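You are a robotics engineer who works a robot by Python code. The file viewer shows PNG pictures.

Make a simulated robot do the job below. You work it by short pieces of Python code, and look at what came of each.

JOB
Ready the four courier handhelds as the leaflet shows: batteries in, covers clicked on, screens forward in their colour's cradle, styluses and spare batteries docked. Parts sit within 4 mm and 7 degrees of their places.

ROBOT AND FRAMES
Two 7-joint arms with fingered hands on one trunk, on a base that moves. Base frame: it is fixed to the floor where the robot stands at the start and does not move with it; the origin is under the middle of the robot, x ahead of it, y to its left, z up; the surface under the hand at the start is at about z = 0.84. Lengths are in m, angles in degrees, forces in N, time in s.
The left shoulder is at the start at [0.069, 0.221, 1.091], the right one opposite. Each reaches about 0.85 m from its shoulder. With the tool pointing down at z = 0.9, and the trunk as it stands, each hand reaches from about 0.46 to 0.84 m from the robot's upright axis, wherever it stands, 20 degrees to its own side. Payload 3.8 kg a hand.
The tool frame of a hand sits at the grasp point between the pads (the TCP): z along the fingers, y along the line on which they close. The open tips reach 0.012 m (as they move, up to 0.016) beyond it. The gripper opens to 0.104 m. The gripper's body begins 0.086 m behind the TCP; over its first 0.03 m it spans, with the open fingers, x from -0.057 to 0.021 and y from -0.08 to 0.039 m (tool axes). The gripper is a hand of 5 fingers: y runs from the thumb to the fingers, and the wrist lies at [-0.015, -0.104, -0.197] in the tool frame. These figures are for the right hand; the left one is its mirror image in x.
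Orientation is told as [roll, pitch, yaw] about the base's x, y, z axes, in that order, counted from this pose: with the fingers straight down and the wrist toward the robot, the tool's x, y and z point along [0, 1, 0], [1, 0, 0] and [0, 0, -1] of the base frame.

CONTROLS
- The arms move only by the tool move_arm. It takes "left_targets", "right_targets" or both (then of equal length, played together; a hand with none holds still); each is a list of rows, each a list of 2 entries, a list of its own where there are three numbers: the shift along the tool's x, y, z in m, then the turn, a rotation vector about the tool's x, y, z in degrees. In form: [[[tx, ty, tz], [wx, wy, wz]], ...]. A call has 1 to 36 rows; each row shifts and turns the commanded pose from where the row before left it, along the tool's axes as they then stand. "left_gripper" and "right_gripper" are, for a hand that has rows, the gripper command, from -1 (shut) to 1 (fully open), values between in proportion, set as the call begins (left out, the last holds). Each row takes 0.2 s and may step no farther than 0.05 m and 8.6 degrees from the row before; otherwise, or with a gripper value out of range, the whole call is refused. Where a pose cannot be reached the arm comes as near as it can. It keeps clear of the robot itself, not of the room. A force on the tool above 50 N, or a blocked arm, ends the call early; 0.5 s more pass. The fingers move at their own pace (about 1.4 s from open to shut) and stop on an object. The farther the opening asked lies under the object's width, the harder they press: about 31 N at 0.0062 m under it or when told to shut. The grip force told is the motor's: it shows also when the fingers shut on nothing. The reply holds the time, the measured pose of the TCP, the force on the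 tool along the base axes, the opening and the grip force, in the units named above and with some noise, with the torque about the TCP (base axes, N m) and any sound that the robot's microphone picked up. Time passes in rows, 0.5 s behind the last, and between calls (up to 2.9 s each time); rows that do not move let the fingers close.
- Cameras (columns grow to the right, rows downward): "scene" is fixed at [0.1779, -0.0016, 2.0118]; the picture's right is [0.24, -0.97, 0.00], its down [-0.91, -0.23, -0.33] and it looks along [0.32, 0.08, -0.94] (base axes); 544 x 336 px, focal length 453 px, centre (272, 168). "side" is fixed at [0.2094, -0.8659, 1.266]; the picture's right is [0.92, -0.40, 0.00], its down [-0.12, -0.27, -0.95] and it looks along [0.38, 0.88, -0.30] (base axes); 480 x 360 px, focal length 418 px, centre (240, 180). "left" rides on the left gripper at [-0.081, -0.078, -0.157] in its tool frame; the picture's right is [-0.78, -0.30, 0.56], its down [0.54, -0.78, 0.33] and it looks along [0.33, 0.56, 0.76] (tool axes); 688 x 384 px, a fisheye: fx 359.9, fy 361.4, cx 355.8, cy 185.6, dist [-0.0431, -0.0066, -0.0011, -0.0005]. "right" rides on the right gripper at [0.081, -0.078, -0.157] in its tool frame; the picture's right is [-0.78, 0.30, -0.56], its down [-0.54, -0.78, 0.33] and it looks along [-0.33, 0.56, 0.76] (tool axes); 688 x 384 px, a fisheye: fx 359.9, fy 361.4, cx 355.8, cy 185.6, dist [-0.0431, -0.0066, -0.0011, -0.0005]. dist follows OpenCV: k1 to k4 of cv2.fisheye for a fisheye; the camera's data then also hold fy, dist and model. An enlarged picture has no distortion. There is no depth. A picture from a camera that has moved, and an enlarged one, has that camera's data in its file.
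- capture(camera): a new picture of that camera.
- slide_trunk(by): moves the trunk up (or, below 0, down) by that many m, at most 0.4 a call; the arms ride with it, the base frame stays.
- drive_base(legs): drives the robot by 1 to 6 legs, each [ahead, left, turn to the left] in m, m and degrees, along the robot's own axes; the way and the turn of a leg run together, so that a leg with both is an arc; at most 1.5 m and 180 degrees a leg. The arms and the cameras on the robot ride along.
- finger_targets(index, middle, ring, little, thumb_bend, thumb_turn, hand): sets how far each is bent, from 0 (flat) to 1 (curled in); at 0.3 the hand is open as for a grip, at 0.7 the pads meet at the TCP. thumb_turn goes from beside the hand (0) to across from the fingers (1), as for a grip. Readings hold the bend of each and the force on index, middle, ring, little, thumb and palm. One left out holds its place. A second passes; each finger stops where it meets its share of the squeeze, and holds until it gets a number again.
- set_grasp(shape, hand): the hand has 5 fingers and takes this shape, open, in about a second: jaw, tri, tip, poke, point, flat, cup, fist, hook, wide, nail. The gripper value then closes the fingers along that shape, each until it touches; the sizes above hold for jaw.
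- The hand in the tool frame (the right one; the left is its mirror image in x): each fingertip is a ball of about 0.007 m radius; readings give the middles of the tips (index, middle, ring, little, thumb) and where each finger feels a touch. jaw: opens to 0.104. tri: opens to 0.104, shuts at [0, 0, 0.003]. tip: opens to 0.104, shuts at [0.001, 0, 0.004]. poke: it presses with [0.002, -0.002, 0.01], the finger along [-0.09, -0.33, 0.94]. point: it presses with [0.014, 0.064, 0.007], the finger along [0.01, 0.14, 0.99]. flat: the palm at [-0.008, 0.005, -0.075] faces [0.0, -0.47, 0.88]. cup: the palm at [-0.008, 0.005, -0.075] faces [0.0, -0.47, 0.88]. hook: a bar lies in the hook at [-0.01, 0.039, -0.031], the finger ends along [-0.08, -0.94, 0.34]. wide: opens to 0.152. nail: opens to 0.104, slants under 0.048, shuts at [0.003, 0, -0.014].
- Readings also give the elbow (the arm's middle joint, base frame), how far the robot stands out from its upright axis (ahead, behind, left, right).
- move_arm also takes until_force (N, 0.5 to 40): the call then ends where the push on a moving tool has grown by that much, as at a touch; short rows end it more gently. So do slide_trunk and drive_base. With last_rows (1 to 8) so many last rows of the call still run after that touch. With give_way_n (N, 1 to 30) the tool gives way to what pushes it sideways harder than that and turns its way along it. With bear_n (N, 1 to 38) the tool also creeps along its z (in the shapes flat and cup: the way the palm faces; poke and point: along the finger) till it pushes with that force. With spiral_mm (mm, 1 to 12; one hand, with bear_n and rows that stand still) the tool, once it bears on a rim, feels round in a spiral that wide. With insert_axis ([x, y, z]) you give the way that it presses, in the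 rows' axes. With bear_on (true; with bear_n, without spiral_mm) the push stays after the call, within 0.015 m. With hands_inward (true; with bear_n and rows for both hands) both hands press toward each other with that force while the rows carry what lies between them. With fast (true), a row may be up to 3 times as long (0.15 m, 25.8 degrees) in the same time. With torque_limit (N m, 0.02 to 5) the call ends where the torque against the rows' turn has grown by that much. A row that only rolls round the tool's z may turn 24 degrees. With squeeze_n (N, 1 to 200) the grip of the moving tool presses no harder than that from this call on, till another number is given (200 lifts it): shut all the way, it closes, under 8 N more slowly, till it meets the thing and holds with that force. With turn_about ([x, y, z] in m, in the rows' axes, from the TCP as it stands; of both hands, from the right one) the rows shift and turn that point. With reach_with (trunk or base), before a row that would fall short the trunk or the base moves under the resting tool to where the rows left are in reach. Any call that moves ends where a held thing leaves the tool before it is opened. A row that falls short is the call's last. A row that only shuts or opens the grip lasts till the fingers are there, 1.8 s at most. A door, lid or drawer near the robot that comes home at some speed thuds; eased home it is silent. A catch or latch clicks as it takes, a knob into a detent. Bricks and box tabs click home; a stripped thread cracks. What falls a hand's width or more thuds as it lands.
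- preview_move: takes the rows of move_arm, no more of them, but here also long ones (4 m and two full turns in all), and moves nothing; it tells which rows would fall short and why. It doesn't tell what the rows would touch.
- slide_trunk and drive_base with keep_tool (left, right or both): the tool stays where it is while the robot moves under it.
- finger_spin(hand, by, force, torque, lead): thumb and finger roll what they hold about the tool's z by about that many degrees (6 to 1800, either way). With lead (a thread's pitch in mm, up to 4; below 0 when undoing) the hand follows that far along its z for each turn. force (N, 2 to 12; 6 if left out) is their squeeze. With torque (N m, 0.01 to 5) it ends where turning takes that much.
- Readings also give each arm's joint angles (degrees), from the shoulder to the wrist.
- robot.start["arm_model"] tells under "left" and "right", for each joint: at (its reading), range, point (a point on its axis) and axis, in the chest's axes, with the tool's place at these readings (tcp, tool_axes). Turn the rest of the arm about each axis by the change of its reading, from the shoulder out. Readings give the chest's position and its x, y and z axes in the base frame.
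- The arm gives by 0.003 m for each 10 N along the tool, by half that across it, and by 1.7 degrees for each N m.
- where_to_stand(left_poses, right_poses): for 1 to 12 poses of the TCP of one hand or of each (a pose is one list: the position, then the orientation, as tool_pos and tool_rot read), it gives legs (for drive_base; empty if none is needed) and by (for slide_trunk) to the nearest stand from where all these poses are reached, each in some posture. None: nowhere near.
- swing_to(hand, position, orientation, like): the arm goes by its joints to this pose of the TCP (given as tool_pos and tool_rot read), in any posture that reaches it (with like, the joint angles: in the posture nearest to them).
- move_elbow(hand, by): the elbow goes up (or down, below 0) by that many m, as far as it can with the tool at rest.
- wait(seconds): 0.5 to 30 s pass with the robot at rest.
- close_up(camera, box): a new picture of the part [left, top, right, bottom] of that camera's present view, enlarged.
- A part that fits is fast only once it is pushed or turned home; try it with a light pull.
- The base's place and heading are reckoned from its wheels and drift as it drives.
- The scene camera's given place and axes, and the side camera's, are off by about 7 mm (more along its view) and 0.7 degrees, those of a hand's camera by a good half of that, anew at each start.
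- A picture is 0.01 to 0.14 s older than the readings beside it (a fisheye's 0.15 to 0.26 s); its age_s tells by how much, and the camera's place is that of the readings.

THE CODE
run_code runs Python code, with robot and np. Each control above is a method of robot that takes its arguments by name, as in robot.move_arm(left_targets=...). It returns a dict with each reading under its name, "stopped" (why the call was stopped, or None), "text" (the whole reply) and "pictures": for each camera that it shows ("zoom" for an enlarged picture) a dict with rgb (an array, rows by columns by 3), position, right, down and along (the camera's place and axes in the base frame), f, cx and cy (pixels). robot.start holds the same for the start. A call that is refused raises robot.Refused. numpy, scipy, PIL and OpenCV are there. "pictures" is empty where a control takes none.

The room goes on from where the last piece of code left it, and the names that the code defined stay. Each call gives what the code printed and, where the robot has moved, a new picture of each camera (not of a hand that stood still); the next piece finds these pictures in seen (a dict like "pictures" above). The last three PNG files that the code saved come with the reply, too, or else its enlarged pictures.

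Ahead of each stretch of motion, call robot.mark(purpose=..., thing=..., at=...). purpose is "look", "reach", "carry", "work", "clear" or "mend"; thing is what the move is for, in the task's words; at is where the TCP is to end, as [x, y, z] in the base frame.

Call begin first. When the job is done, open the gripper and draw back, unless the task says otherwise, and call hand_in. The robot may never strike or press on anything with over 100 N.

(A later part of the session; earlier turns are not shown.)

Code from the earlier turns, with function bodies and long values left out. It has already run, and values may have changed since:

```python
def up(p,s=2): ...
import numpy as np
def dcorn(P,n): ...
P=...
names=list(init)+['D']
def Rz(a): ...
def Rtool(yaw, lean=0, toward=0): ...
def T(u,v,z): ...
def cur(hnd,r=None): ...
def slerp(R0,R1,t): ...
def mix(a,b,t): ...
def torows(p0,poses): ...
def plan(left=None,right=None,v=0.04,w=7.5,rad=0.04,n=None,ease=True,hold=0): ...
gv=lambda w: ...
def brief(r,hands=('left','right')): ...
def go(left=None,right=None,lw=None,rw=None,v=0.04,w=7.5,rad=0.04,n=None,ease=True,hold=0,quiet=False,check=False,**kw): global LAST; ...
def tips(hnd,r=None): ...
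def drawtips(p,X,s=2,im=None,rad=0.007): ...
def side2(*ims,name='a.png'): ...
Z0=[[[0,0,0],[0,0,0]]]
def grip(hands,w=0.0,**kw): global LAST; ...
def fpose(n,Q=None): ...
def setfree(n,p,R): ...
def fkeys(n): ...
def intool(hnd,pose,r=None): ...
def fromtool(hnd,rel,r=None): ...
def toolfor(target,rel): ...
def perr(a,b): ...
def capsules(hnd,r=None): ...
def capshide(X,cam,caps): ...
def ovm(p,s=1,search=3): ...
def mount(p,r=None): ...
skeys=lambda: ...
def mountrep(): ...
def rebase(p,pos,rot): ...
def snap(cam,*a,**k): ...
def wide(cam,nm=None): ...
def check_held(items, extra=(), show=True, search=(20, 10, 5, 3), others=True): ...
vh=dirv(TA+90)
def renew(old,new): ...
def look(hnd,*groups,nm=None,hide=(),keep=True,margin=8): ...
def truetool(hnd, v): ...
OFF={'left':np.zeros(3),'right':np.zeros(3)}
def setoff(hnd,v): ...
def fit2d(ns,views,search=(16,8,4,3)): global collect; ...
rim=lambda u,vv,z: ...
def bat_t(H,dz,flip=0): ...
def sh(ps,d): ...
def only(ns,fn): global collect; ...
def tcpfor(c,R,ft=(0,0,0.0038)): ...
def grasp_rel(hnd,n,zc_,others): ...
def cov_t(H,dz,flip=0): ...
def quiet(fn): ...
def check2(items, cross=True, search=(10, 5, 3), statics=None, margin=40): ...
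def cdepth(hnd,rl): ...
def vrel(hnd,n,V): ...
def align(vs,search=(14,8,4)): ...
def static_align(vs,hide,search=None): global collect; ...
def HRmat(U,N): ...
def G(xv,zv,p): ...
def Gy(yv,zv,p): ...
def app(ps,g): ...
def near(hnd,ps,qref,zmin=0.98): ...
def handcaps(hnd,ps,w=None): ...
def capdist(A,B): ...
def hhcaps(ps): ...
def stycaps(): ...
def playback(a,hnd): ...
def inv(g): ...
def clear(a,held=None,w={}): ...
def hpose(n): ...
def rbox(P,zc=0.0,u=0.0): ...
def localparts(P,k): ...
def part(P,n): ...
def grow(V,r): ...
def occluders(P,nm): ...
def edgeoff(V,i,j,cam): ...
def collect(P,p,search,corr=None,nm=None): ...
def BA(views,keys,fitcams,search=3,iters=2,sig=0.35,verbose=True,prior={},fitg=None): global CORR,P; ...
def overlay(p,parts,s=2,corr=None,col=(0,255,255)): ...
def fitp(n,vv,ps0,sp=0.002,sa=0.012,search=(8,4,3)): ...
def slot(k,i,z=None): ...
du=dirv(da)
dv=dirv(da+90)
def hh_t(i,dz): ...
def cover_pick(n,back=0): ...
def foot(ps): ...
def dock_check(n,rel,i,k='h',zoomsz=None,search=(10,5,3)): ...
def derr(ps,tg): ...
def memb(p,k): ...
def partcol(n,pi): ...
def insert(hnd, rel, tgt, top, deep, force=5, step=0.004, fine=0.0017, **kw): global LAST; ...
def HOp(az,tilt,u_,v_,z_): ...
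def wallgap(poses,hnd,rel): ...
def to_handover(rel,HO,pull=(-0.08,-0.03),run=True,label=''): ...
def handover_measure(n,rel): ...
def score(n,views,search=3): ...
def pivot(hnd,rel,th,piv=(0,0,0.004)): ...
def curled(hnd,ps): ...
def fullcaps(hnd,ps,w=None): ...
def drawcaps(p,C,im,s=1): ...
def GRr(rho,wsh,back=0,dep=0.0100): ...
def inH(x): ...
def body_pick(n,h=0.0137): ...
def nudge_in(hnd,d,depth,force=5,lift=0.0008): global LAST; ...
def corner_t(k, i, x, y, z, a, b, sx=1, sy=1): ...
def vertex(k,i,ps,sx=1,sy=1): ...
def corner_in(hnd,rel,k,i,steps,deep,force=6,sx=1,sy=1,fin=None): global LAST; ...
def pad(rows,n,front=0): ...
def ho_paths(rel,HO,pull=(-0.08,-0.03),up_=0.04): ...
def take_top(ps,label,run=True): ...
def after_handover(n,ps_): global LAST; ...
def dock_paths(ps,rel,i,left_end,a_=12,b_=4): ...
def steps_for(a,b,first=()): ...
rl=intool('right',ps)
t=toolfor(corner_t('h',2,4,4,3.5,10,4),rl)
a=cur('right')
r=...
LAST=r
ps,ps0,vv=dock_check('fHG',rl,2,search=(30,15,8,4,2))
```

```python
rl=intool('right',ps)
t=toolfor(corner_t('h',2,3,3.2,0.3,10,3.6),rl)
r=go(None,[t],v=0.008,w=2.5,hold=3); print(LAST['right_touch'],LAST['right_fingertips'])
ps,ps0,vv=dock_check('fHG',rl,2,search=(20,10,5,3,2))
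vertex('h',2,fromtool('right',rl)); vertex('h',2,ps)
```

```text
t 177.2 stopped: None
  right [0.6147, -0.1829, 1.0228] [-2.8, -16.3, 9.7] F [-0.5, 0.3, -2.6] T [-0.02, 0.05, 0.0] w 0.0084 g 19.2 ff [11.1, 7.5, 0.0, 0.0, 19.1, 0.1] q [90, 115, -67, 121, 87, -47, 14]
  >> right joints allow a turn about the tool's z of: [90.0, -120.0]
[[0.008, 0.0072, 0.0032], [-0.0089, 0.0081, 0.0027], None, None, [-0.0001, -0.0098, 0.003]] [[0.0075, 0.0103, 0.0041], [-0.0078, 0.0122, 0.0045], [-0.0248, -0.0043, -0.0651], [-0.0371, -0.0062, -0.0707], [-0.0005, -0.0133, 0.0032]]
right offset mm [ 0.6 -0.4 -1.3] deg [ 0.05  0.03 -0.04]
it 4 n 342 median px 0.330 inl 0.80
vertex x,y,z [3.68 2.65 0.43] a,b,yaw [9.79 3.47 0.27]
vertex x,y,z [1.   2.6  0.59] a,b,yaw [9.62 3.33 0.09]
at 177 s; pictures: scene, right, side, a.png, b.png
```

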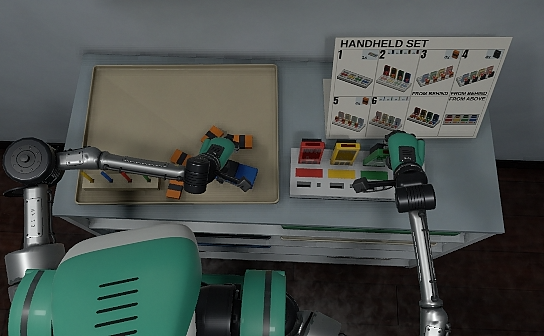

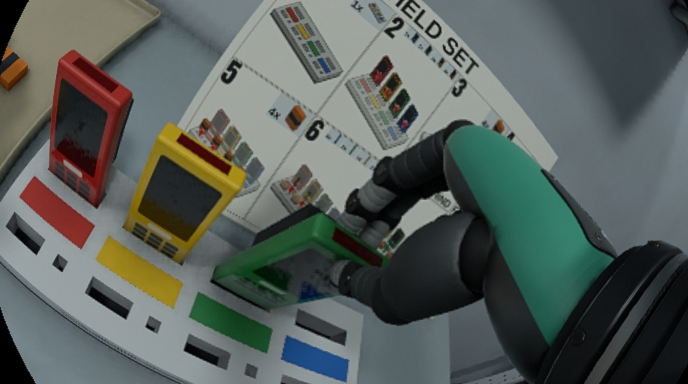

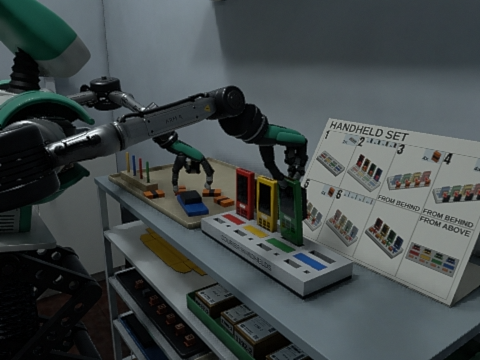

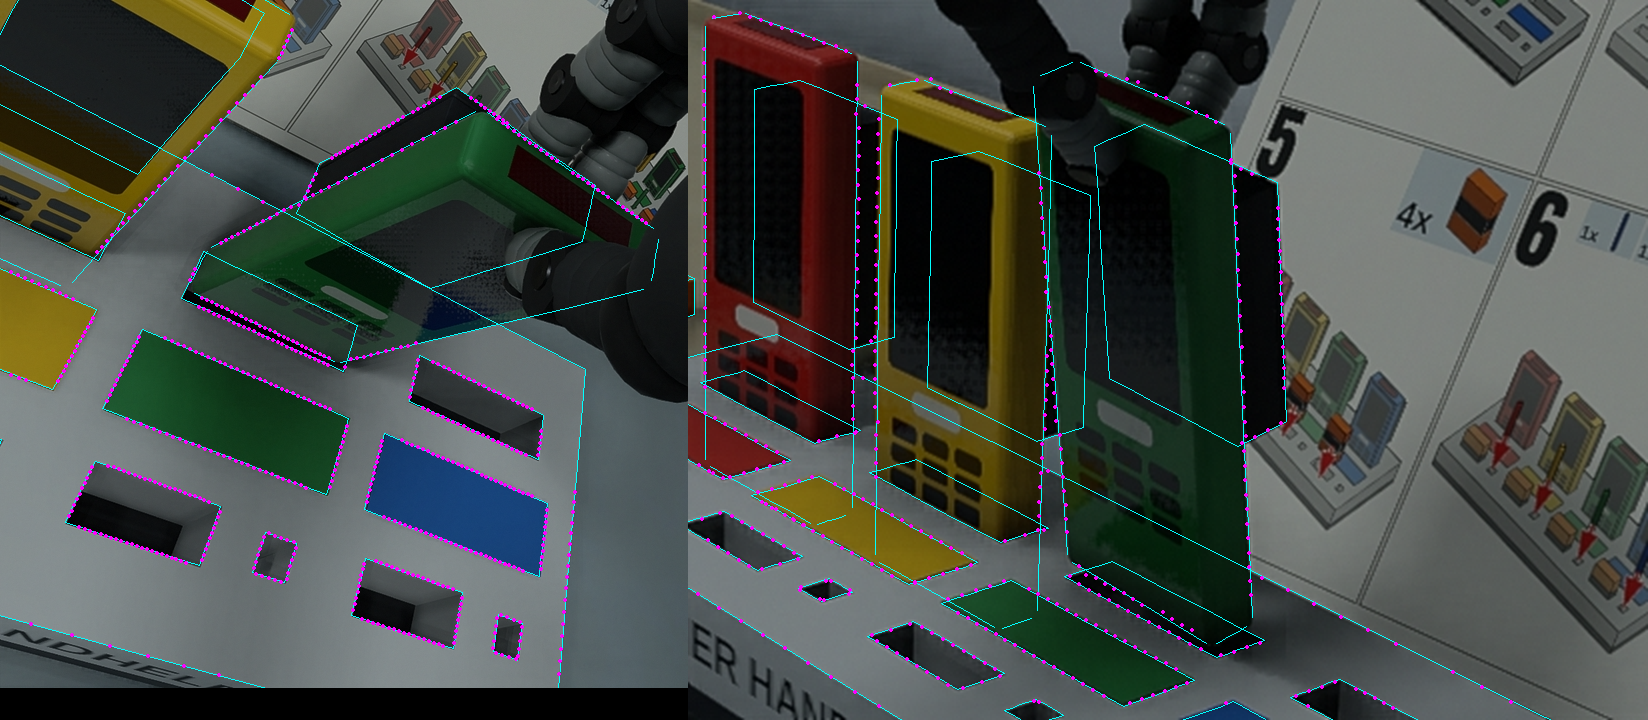

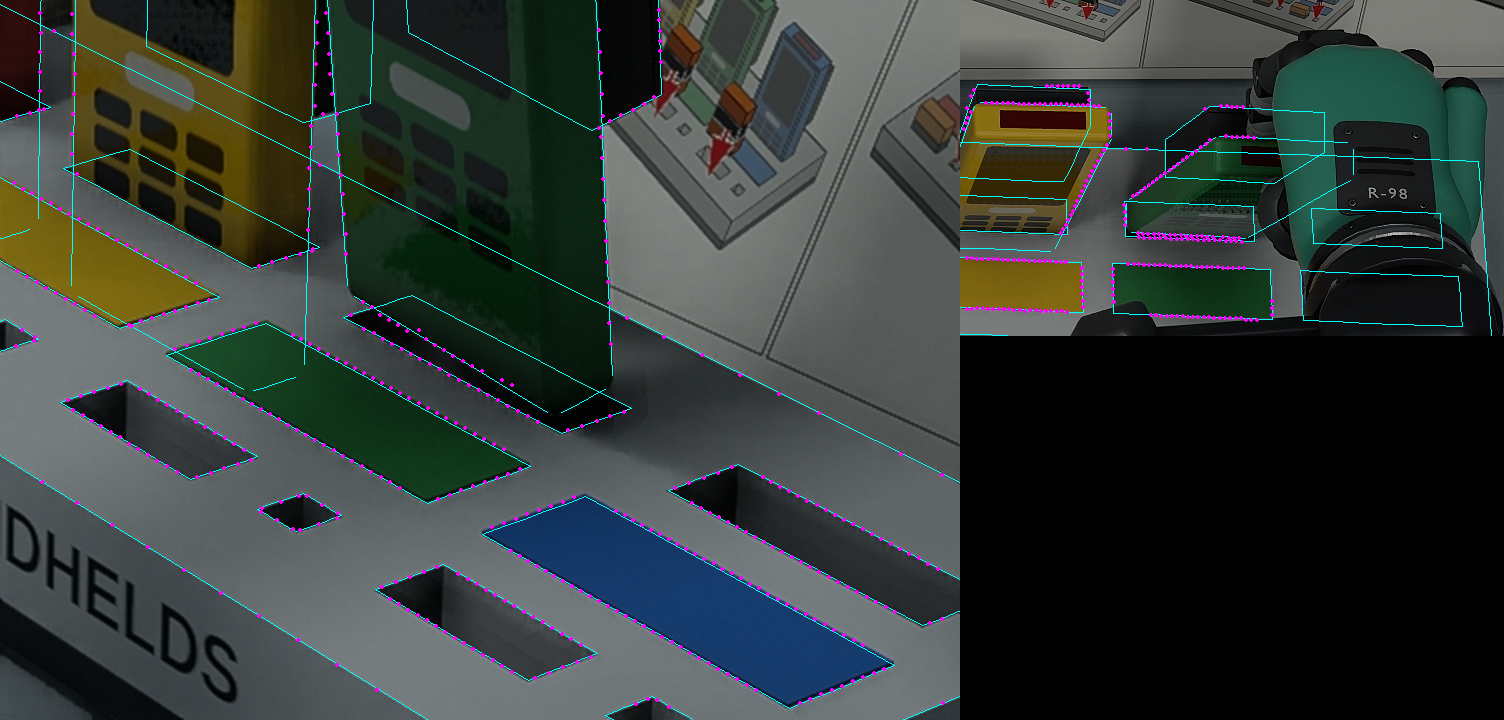

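```python
rl=intool('right',ps)
S=[(1.6,2.6,-0.6,1),(1.5,2.4,-1.5,1),(-0.3,0.4,-1.7,1),(-2.0,-1.6,-1.9,1),(-2.1,-1.9,-3.0,1),(-1.7,-1.7,-4.4,0.95),(-1.1,-1.2,-5.9,0.84),(-0.6,-0.6,-7.4,0.68),(0,0,-9.2,0.5),(0.4,0.6,-11,0.33),(0.4,0.8,-13,0.16),(0.4,0.8,-15,0)]
robot.mark(purpose='carry',thing='green handheld into the green cradle',at=toolfor(hh_t(2,-0.028),rl)[0].tolist())
r=corner_in('right',rl,'h',2,[(x,y,z,9.7*f,3.4*f) for x,y,z,f in S],-35,force=7); print(LAST['right_touch'])
```

```text
t 179.7 stopped: stopped in row 10 (right hand): the force on the tool changed by as much as was asked; the commanded pose now lies on the row's line, as far along as the tool got
  right [0.6181, -0.1837, 1.019] [-3.7, -13.2, 9.9] F [-0.5, 0.1, -0.5] T [-0.03, 0.01, 0.02] w 0.0087 g 19.2 ff [10.8, 8.0, 0.0, 0.0, 19.3, 0.0] q [89, 112, -65, 119, 87, -51, 14]
  >> right joints allow a turn about the tool's z of: [90.0, -120.0] / stopped in row 10 (right hand): the force on the tool changed by as much as was asked; the commanded pose now lies on the row's line, as far along as the tool got
vertex x,y,z [-3.52 -0.79 -3.56] a,b,yaw [6.5  2.54 0.03]
[[0.0086, 0.0077, 0.0039], [-0.0075, 0.007, 0.0035], None, None, [0.0012, -0.0088, 0.0041]]
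at 180 s; pictures: scene, right, side
```

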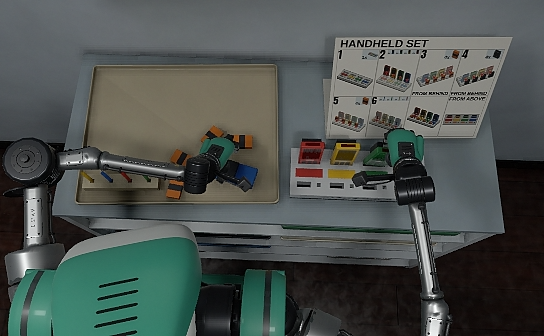

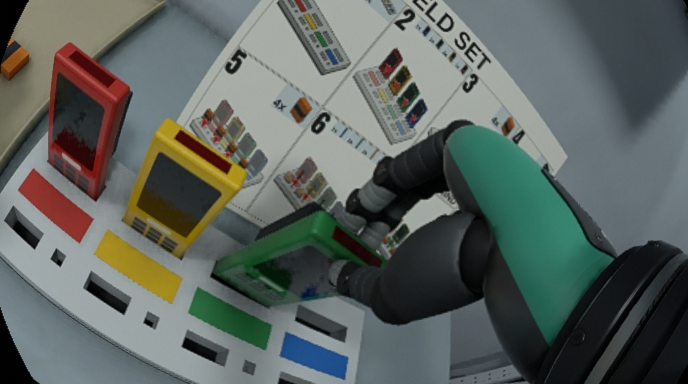

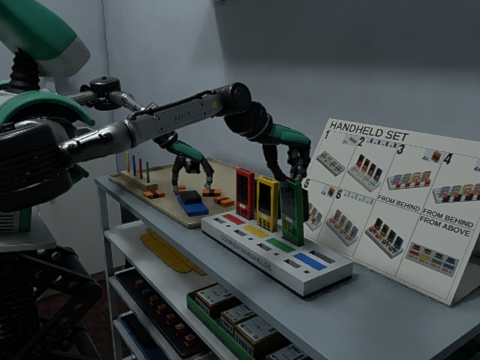

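```python
ps,ps0,vv=dock_check('fHG',rl,2,search=(20,10,5,3,2))
vertex('h',2,fromtool('right',rl)); vertex('h',2,ps)
z1=snap('right',dcorn(P,'h2'),nm=names+['fHG'],margin=10); z2=snap('side',dcorn(P,'h2'),nm=names+['fHG'],minsz=40)
side2(up(z1,1),up(z2,2),name='c.png')
```

```text
right offset mm [ 2.6  0.5 -1.2] deg [ 0.13 -0.1   0.01]
it 4 n 311 median px 0.341 inl 0.80
vertex x,y,z [-3.52 -0.79 -3.56] a,b,yaw [6.5  2.54 0.03]
vertex x,y,z [ 1.16  1.23 -3.1 ] a,b,yaw [ 8.32  2.97 -3.66]
at 180 s; pictures: a.png, b.png, c.png
```

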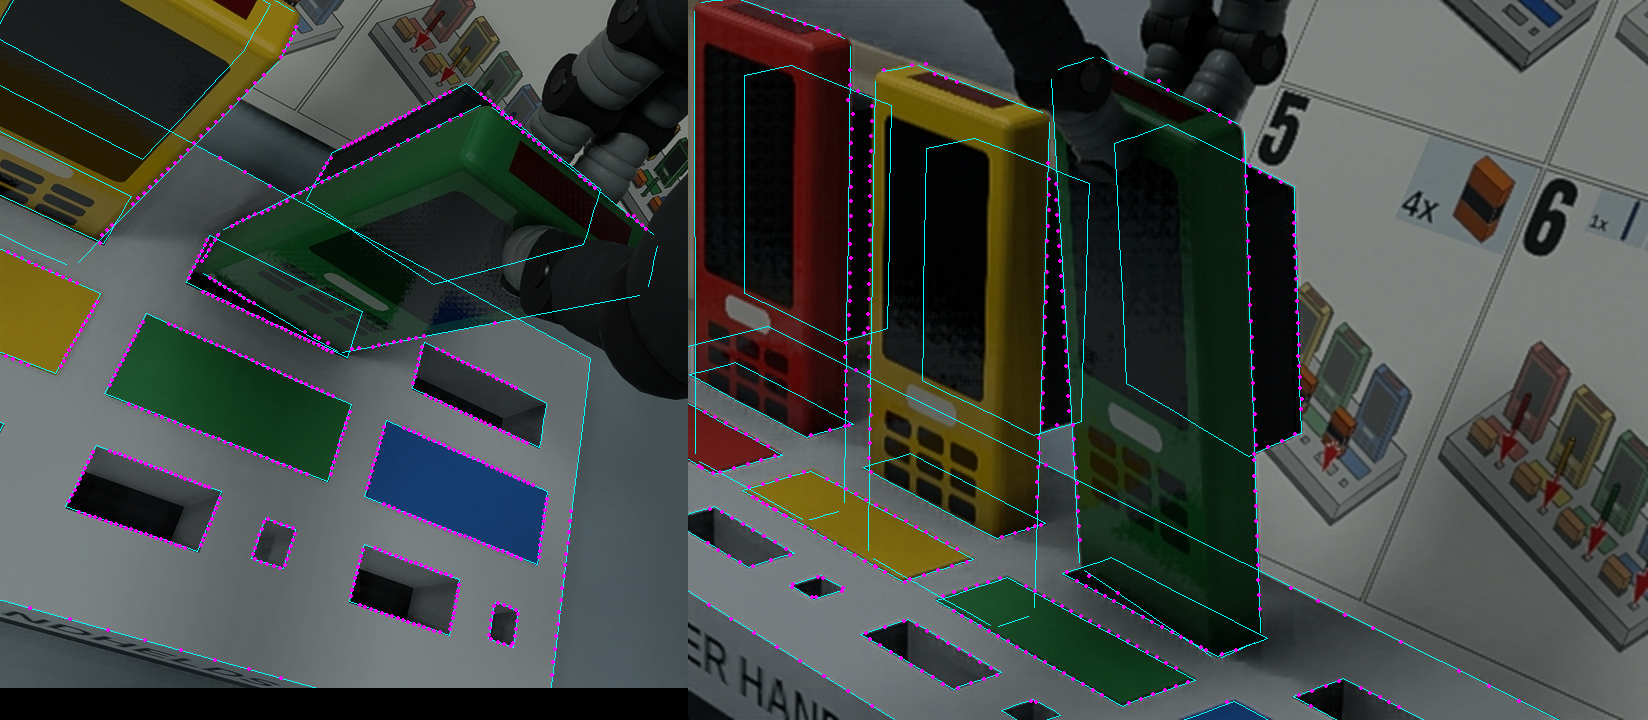

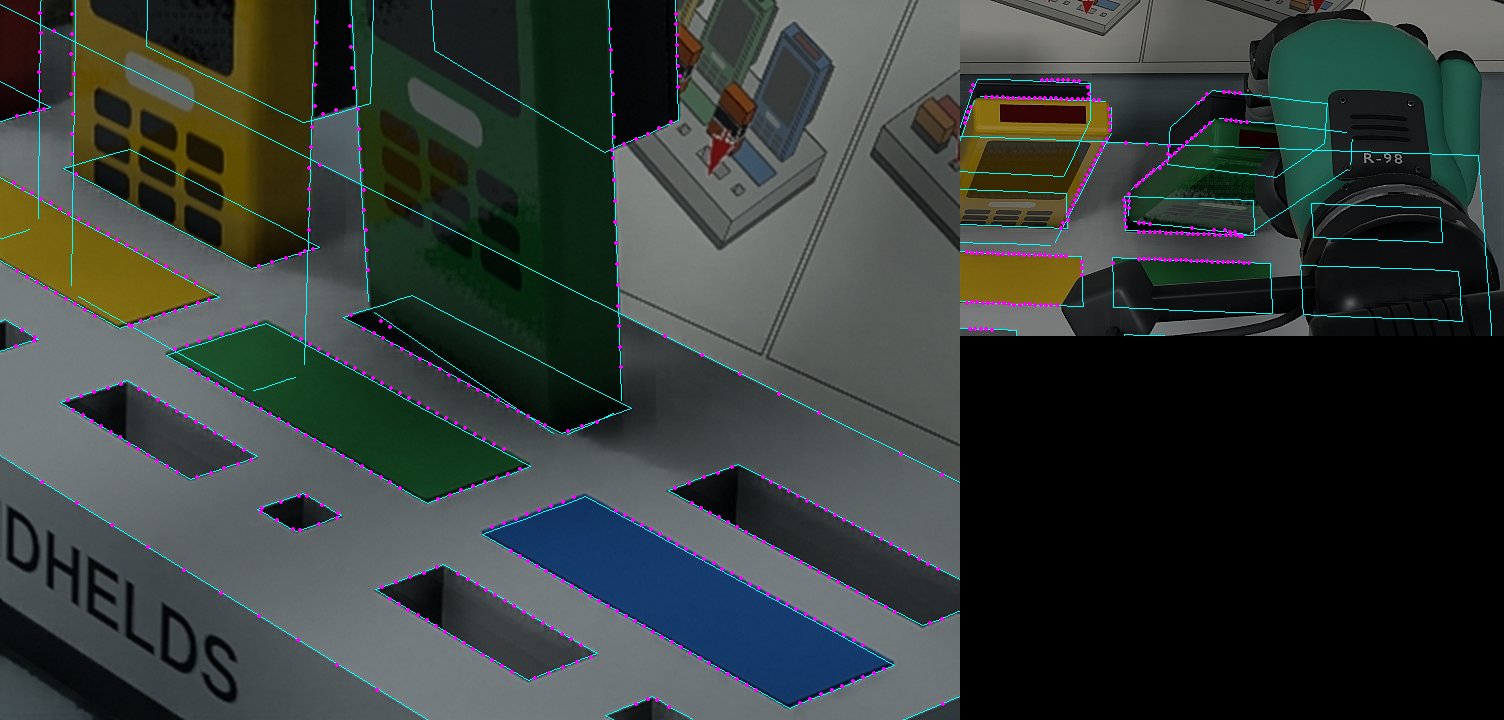

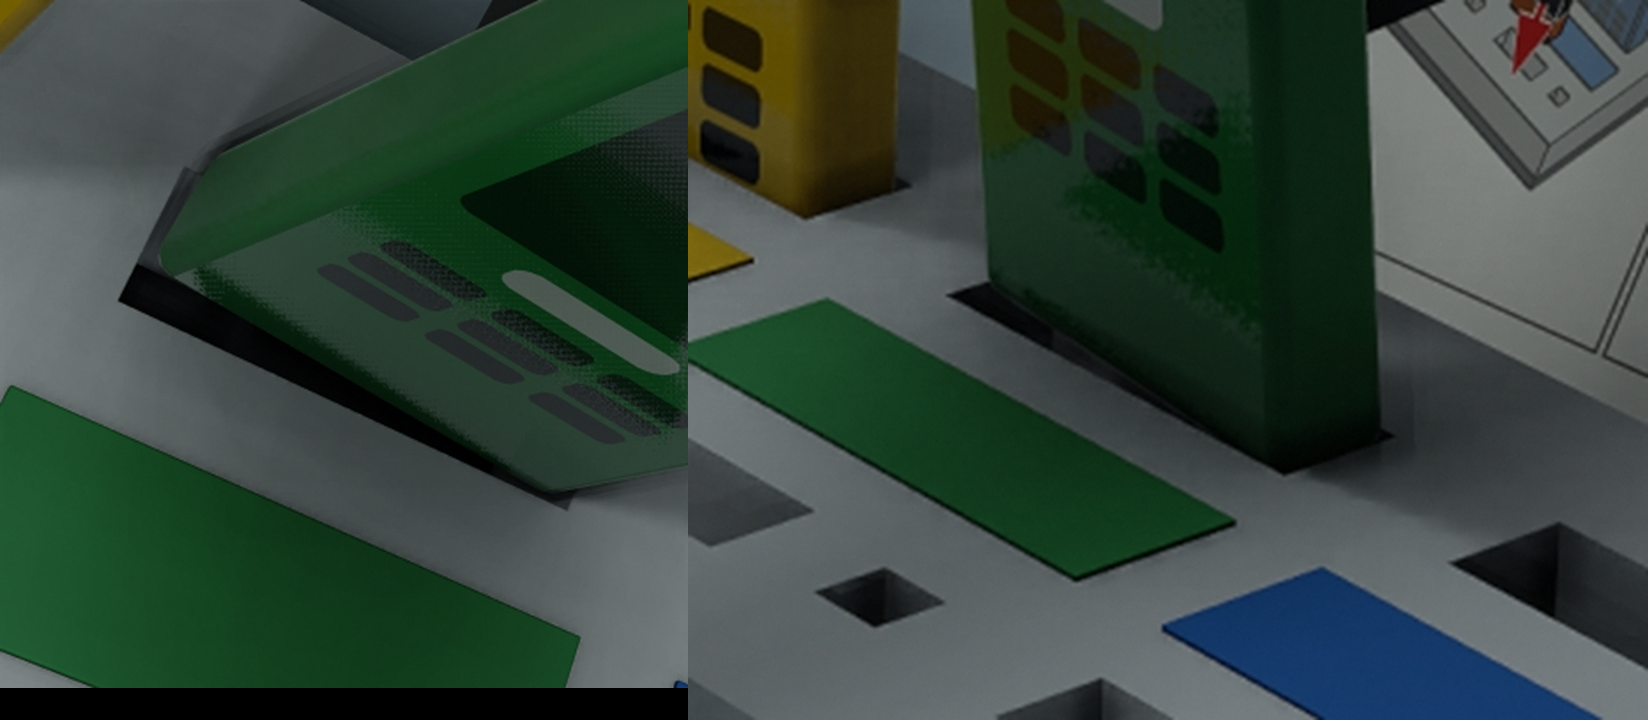

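```python
def corner_y(k,i,x,y,z,a,b,yaw,sx=1,sy=1):
    p,R=corner_t(k,i,x,y,z,a,b,sx,sy); c=slot(k,i)-sx*du*P[k+'l']/2-sy*dv*P[k+'w']/2+np.array(sx*x*du+sy*y*dv+[0,0,z])/1000
    return c+Rz(yaw)@(p-c),Rz(yaw)@R
def corner_in2(hnd,rel,k,i,steps,deep,force=6,sx=1,sy=1):
    global LAST
    a=cur(hnd); poses=[toolfor(corner_y(k,i,*s,sx=sx,sy=sy),rel) for s in steps]; x,y,z=steps[-1][:3]
    while z>deep: z=max(deep,z-4.5); poses.append(toolfor(corner_y(k,i,x,y,z,0,0,0,sx,sy),rel))
    r=robot.move_arm(**{hnd+'_targets':torows(a,poses)},until_force=force); LAST=r; brief(r,[hnd]); vertex(k,i,fromtool(hnd,rel),sx,sy); return r
S=[(-3.3,-0.8,-2.6,6.5,2.3,1.2),(-3.0,-0.8,-2.3,6.5,1.9,2.6),(-2.8,-0.8,-2.6,6.3,1.5,3.0),(-2.6,-0.7,-4,5.8,1.2,2.8),(-2.3,-0.5,-5.6,5.0,1.0,2.2),(-2.0,-0.2,-7.4,4.0,0.8,1.5),(-1.6,0,-9.5,2.8,0.5,0.8),(-1.2,0.2,-12,1.4,0.2,0.3),(-1.0,0.2,-15,0,0,0)]
r=corner_in2('right',rl,'h',2,S,-35,force=8); print(LAST['right_touch'])
```

```text
t 183.1 stopped: stopped in row 14 (right hand): the force on the tool changed by as much as was asked; the commanded pose now lies on the row's line, as far along as the tool got
  right [0.6353, -0.1716, 0.9938] [-6.4, -7.0, 10.1] F [-0.7, -1.0, 0.6] T [-0.01, 0.08, 0.04] w 0.0092 g 18.6 ff [10.5, 8.5, 0.0, 0.1, 19.4, 0.0] q [85, 104, -62, 116, 81, -58, 17]
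  >> right joints allow a turn about the tool's z of: [80.0, -110.0] / stopped in row 14 (right hand): the force on the tool changed by as much as was asked; the commanded pose now lies on the row's line, as far along as the tool got
vertex x,y,z [  0.23   1.52 -27.66] a,b,yaw [ 0.25  0.02 -0.24]
[[0.0079, 0.0066, 0.0028], [-0.0079, 0.008, 0.0028], None, None, [-0.0002, -0.0088, 0.0044]]
at 183 s; pictures: scene, right, side
```

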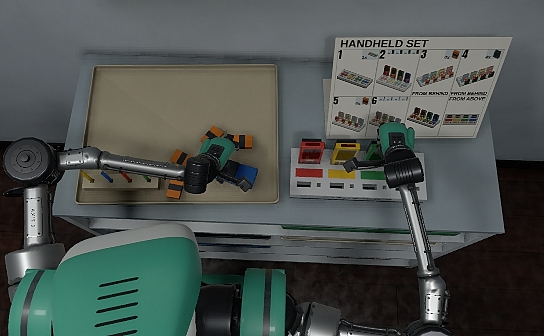

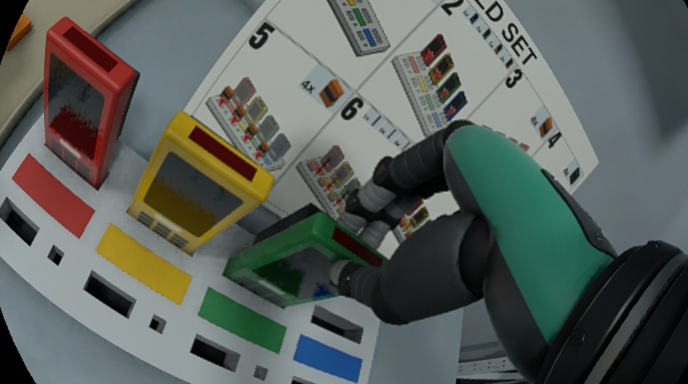

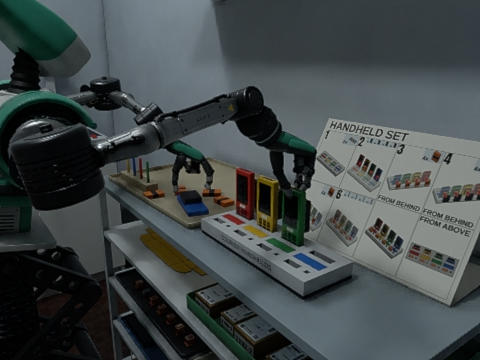

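```python
setfree('fHG',*hh_t(2,-0.0278)); names.append('fHG')
vl=look('left',('HBc',),('B5',),keep=False); setoff('left',vl[0]); ovm(vl[0]).save('b.png')
gp=sh(body_pick('HBc',0.0128),-OFF['left'])
aL=plan([sh(gp,[0,0,0.02]),gp],None,v=0.016,rad=0.01)['left_targets']
aR=plan(None,[sh(cur('right'),[0,0,0.05])],v=0.025)['right_targets']
n_=max(len(aL)+3,len(aR)+3)
robot.mark(purpose='reach',thing='blue handheld (right hand lets go of the green one)',at=gp[0].tolist())
r=robot.move_arm(left_targets=pad(aL,n_),right_targets=pad(aR,n_,3),right_gripper=gv(0.034)); LAST=r; brief(r)
vl=look('left',('HBc',),keep=False,margin=20); setoff('left',vl[0])
X=tips('left')[[0,1,4]]+OFF['left']; hp=hpose('HBc'); print(((X-hp[0])@hp[1]*1000).round(1))
drawtips(vl[0],X,1,ovm(vl[0])).save('a.png')
```

```text
it 3 n 509 median px 0.305 inl 0.78
('left', 183.1) [ 0.7423 -1.1094  0.8409] [-0.1408  0.0231 -0.0391]
left offset mm [ 0.6 -0.8 -0.8] deg [0.01 0.11 0.1 ]
t 185.0 stopped: None
  left [0.5314, 0.2033, 0.8603] [0.1, 0.2, -3.9] F [0.6, 0.9, 0.3] T [0.01, 0.0, -0.03] w 0.0762 g 0.0 ff [0.0, 0.0, 0.1, 0.0, 0.1, 0.1] q [106, 17, -100, 113, 53, -77, 88]
  right [0.6372, -0.1706, 1.0423] [-6.4, -7.0, 10.1] F [-0.4, -0.6, 0.3] T [-0.02, 0.03, 0.01] w 0.0325 g 0.1 ff [0.0, 0.1, 0.1, 0.1, 0.1, 0.1] q [87, 101, -55, 113, 84, -66, 15]
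  >> left joints allow a turn about the tool's z of: [220.0, -110.0] / right joints allow a turn about the tool's z of: [70.0, -100.0]
it 3 n 300 median px 0.305 inl 0.84
('left', 185.0) [ 1.402  -0.5509  0.4775] [ 0.0029 -0.0022 -0.221 ]
left offset mm [ 0.1 -1.3 -1. ] deg [-0.13 -0.07  0.17]
[[ -7.1 -44.1   0.7]
 [ 10.3 -43.7   2.1]
 [  2.6  43.8   2.9]]
at 185 s; pictures: scene, right, left, side, b.png, a.png
```

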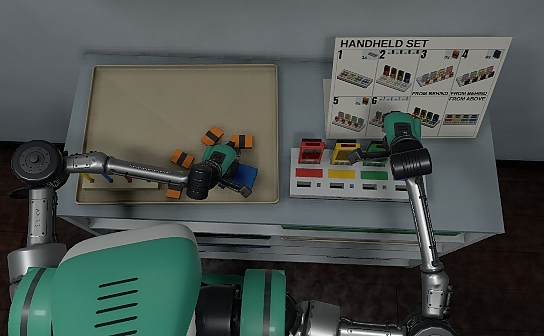

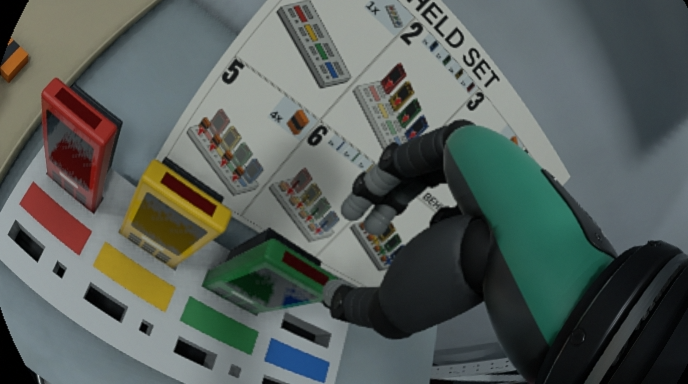

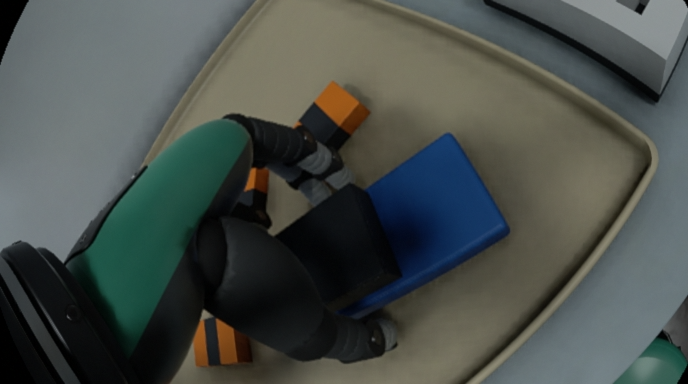

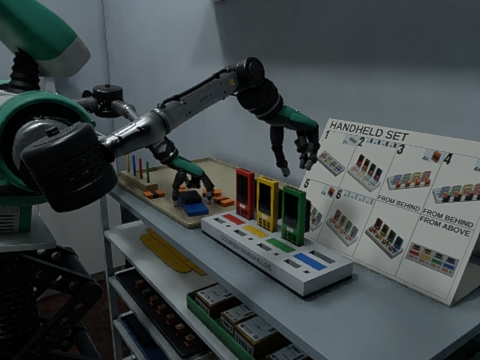

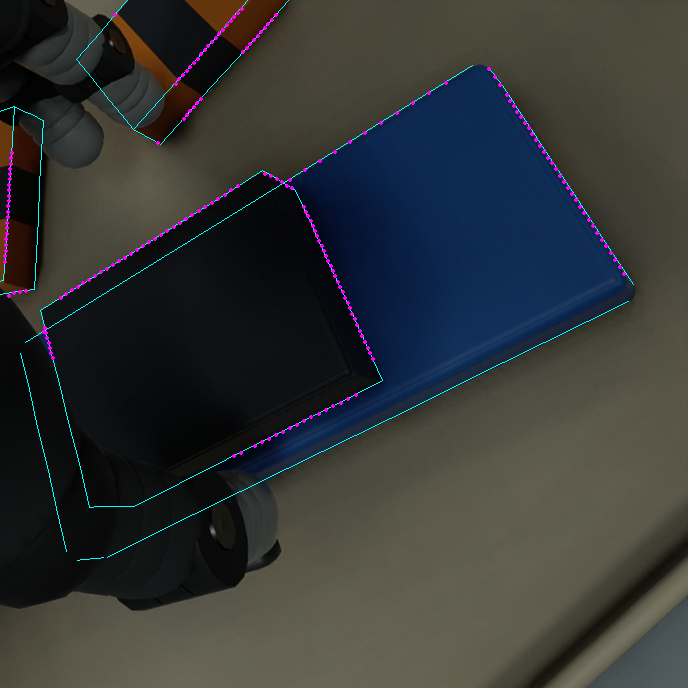

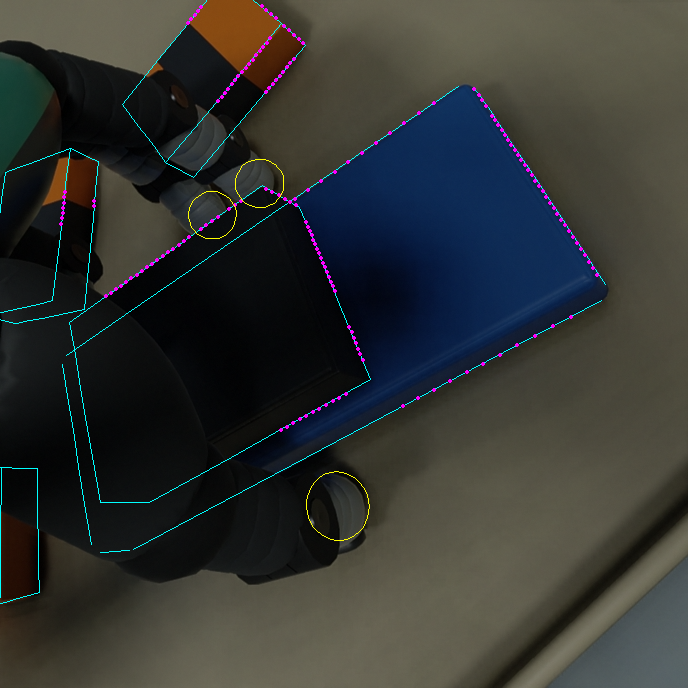

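```python
r=grip(['left'],0,squeeze_n=24); print(r['left_touch'])
renew('HBc','HBg'); g='HBg'
vl=look('left',(g,),keep=False,margin=25); setoff('left',vl[0]); ovm(vl[0]).save('a.png')
tp,tR=truetool('left',vl[0]); hp=hpose(g); relG=(tR.T@(hp[0]-tp),tR.T@hp[1]); print(relG); names.remove(g)
HO=HOp(98,25,0.62,0.09,1.0)
WL,WR,tl=ho_paths(relG,HO,pull=(0.04,0.0))
```

```text
t 186.5 stopped: None
  left [0.5317, 0.2034, 0.8604] [-0.1, 0.2, -3.8] F [0.8, 0.3, -0.1] T [-0.02, -0.05, 0.01] w 0.0558 g 9.0 ff [1.1, 0.2, 0.0, 0.0, 0.5, 0.1] q [106, 17, -100, 113, 53, -77, 88]
  >> left joints allow a turn about the tool's z of: [220.0, -110.0]
[[-0.0095, 0.0267, 0.0047], None, None, None, [-0.0004, -0.0315, 0.0027]]
it 3 n 296 median px 0.318 inl 0.84
('left', 186.5) [ 1.9764 -0.6409  0.3072] [-0.0074 -0.1576 -0.0417]
left offset mm [ 0.1 -1.4 -0.9] deg [ 0.1  -0.1   0.09]
(array([-0.0018, -0.0006,  0.0059]), array([[ 1.    , -0.0018,  0.    ],
       [-0.0018, -1.    , -0.0019],
       [ 0.    ,  0.0019, -1.    ]]))
rows 33 hands [215, 209, 199, 189, 183, 183, 187, 193, 202, 198, 182, 168, 155, 144, 132, 121, 110, 100, 92, 84, 69, 58, 48, 40, 34, 29, 27, 26, 25, 26, 26, 26, 26, 26] 
 styluses min -17 lowest [0.845, 0.865, 0.902, 0.928, 0.941, 0.945, 0.945, 0.943, 0.941, 0.937, 0.934, 0.93, 0.927, 0.924, 0.922, 0.919, 0.918, 0.916, 0.912, 0.905, 0.898, 0.894, 0.89, 0.889, 0.889, 0.892, 0.895, 0.901, 0.908, 0.914, 0.918, 0.918, 0.918, 0.918]
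wall 0.199 wrist z [1.06, 1.11, 1.14, 1.14, 1.12, 1.1, 1.08, 1.06, 1.04, 1.03, 1.02, 1.02, 1.02, 1.03, 1.04, 1.05, 1.05]
docked [32, 43, 63, 73, 77, 77, 79, 81, 84, 84, 86, 87, 89, 92, 93, 96]
every row is in reach
at 187 s; pictures: scene, left, side, a.png
```

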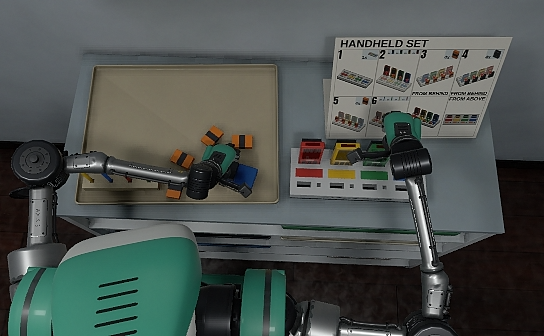

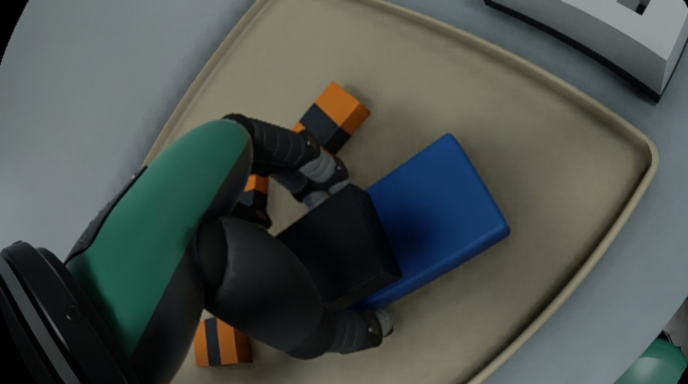

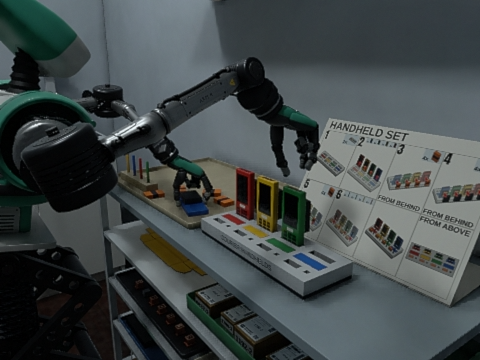

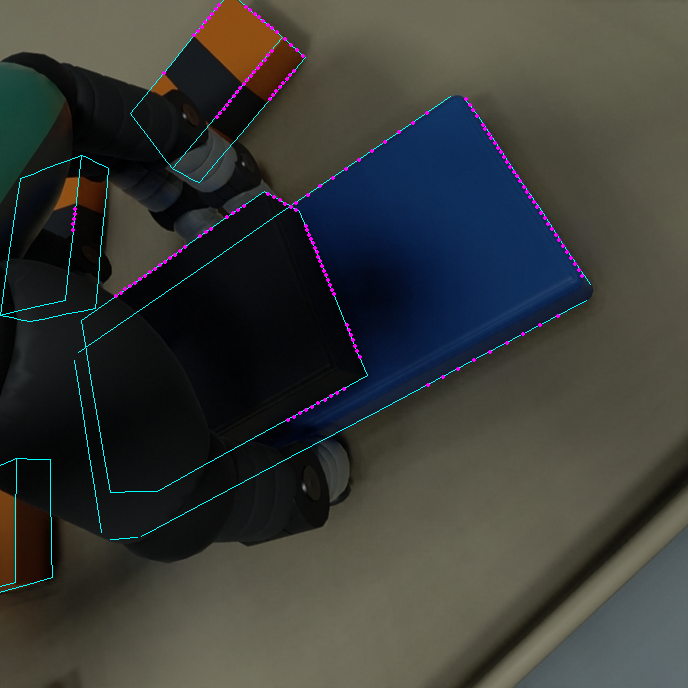

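```python
r=robot.move_arm(left_targets=Z0*2); LAST=r; brief(r,['left']); print(r['left_touch'])
names.append(g); vl=look('left',(g,),keep=False,margin=25); setoff('left',vl[0]); names.remove(g)
tp,tR=truetool('left',vl[0]); hp=hpose(g); relG=(tR.T@(hp[0]-tp),tR.T@hp[1]); print(relG)
HO=HOp(98,25,0.62,0.09,1.0)
p0,R0_=cur('left'); pr_,Rr=cur('right'); tl=toolfor(HO,relG); tr=app(HO,GRr(0,0)); pre=(tr[0]+0.04*HO[1][:,0],tr[1]); Rg=Rtool(12.5)
WL=[(p0+[0,0,0.05],R0_),(T(0.62,0.10,0.97),slerp(Rg,tl[1],0.10)),(T(0.665,0.115,0.995),slerp(Rg,tl[1],0.5)),tl]
WR=[(pr_+[0,0,0.04]-0.02*du,Rr),(pre[0]+[0,0,0.03]-0.12*vh,slerp(Rr,pre[1],0.7)),pre]
a=plan(WL,WR,rad=0.03,w=6.8,hold=3); clear(a,('left',relG)); L=playback(a,'left')
print('wall %.3f'%wallgap(L,'left',relG),'wrist z',[round(float((p+R@[0.015,-0.104,-0.197])[2]),2) for p,R in L][::2])
dk=sum([hhcaps(fpose(x)) for x in names if x.startswith('fH')],[]); print('docked',[round(1000*capdist(fullcaps('right',x,0.034),dk)) for x in playback(a,'right')])
print(robot.preview_move(**{k:x[:36] for k,x in a.items()})['text'].split('\n')[0])
```

```text
t 187.4 stopped: None
  left [0.5315, 0.2033, 0.8603] [0.0, 0.3, -3.9] F [0.4, 0.6, 0.0] T [0.0, 0.03, 0.05] w 0.0475 g 23.8 ff [11.7, 11.7, 0.0, 0.0, 23.2, 0.0] q [106, 17, -100, 113, 53, -77, 88]
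  >> left joints allow a turn about the tool's z of: [220.0, -110.0]
[[-0.0081, 0.0273, 0.0043], [0.0094, 0.0266, 0.0039], None, None, [0.0, -0.0313, 0.0027]]
it 3 n 281 median px 0.311 inl 0.85
('left', 187.4) [ 2.1361 -1.9294  0.3959] [-0.299  -0.2217 -0.0026]
left offset mm [ 0.3 -1.6 -0.6] deg [0.27 0.09 0.24]
(array([-0.0016, -0.0006,  0.006 ]), array([[ 1.    , -0.0009,  0.0046],
       [-0.0008, -1.    , -0.0072],
       [ 0.0046,  0.0072, -1.    ]]))
rows 33 hands [215, 209, 196, 185, 178, 179, 188, 195, 188, 187, 190, 196, 205, 212, 201, 191, 181, 171, 162, 153, 137, 120, 102, 84, 67, 52, 39, 28, 24, 25, 26, 26, 26, 26] 
 styluses min 81 lowest [0.845, 0.864, 0.898, 0.913, 0.924, 0.935, 0.941, 0.945, 0.948, 0.949, 0.95, 0.95, 0.951, 0.951, 0.952, 0.952, 0.951, 0.949, 0.946, 0.944, 0.941, 0.938, 0.936, 0.933, 0.931, 0.929, 0.927, 0.926, 0.925, 0.92, 0.916, 0.916, 0.916, 0.916]
wall 0.077 wrist z [1.06, 1.11, 1.15, 1.18, 1.19, 1.2, 1.2, 1.2, 1.19, 1.17, 1.15, 1.12, 1.1, 1.08, 1.06, 1.04, 1.04]
docked [32, 43, 63, 74, 79, 79, 82, 84, 86, 90, 90, 92, 94, 96, 99, 101, 103, 106, 112, 118, 125, 132, 139, 145, 152, 161, 170, 180, 190, 198, 202, 202, 202, 202]
every row is in reach
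at 187 s; pictures: scene, left, side, 743_zoom.png
```

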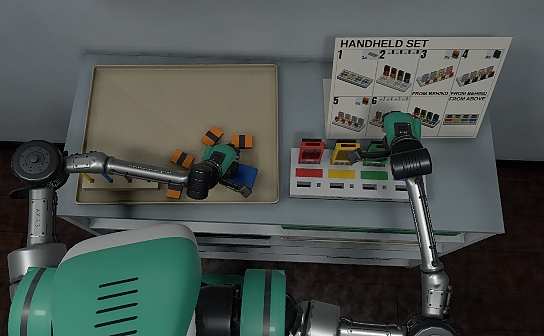

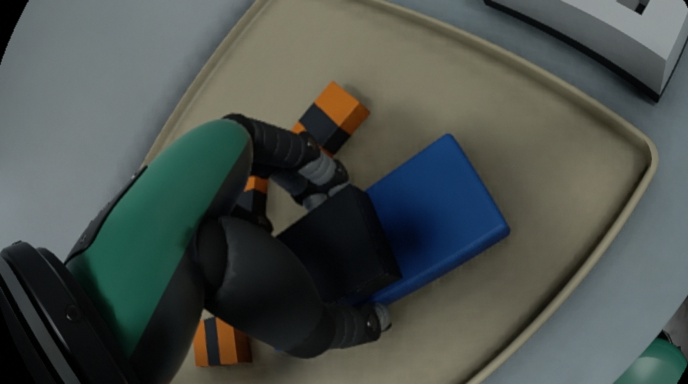

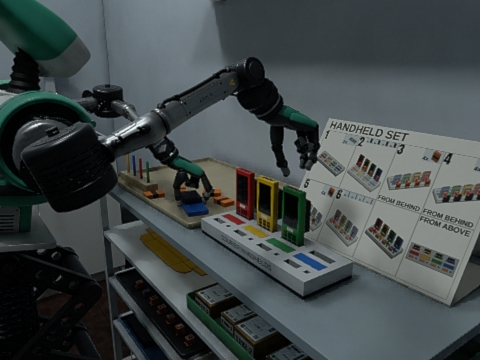

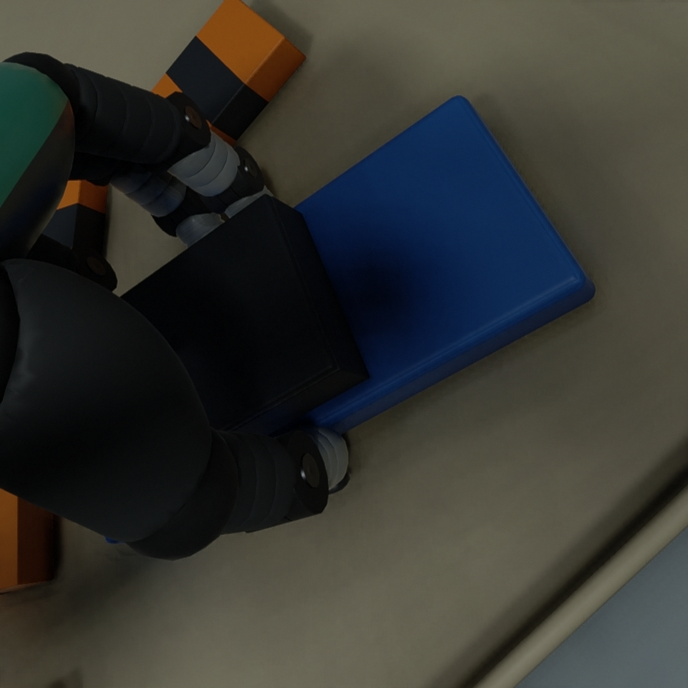

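```python
robot.mark(purpose='carry',thing='blue handheld, upright to the right hand',at=tl[0].tolist())
r=go(WL,WR,rad=0.03,w=6.8,hold=3); print(r['left_touch'])
psB=handover_measure('fHB',relG)
```

```text
t 194.2 stopped: None
  left [0.5742, 0.2442, 0.9993] [94.2, 25.1, -156.3] F [-0.1, 0.5, -1.6] T [0.01, 0.01, 0.03] w 0.0463 g 24.3 ff [12.0, 12.8, 0.0, 0.0, 23.9, 0.1] q [79, 37, -67, 88, 146, -69, 170]
  right [0.5336, 0.2262, 1.0972] [-24.4, 3.6, 111.5] F [0.3, 0.1, 0.1] T [-0.01, 0.0, -0.01] w 0.0325 g 0.0 ff [0.0, 0.0, 0.0, 0.0, 0.0, 0.0] q [99, 46, -53, 113, 103, -83, -38]
  >> left joints allow a turn about the tool's z of: [180.0, -10.0] / right joints allow a turn about the tool's z of: [190.0, -150.0]
[[-0.0073, 0.0283, 0.0041], [0.0095, 0.028, 0.0042], None, None, [-0.0001, -0.0293, 0.0025]]
it 3 n 379 median px 0.295 inl 0.74
('right', 194.2) [-0.5129  0.6806  1.7103] [-0.0752  0.0517 -0.2091]
right offset mm [ 1.4  0.6 -1.2] deg [-0.06 -0.21  0.06]
it 3 n 109 median px 0.144 inl 0.89
(array([ 2.5607, -2.0613,  3.3173]), array([ 0.1106, -0.4508,  0.4129]))
at 194 s; pictures: scene, right, left, side, a.png, b.png
```

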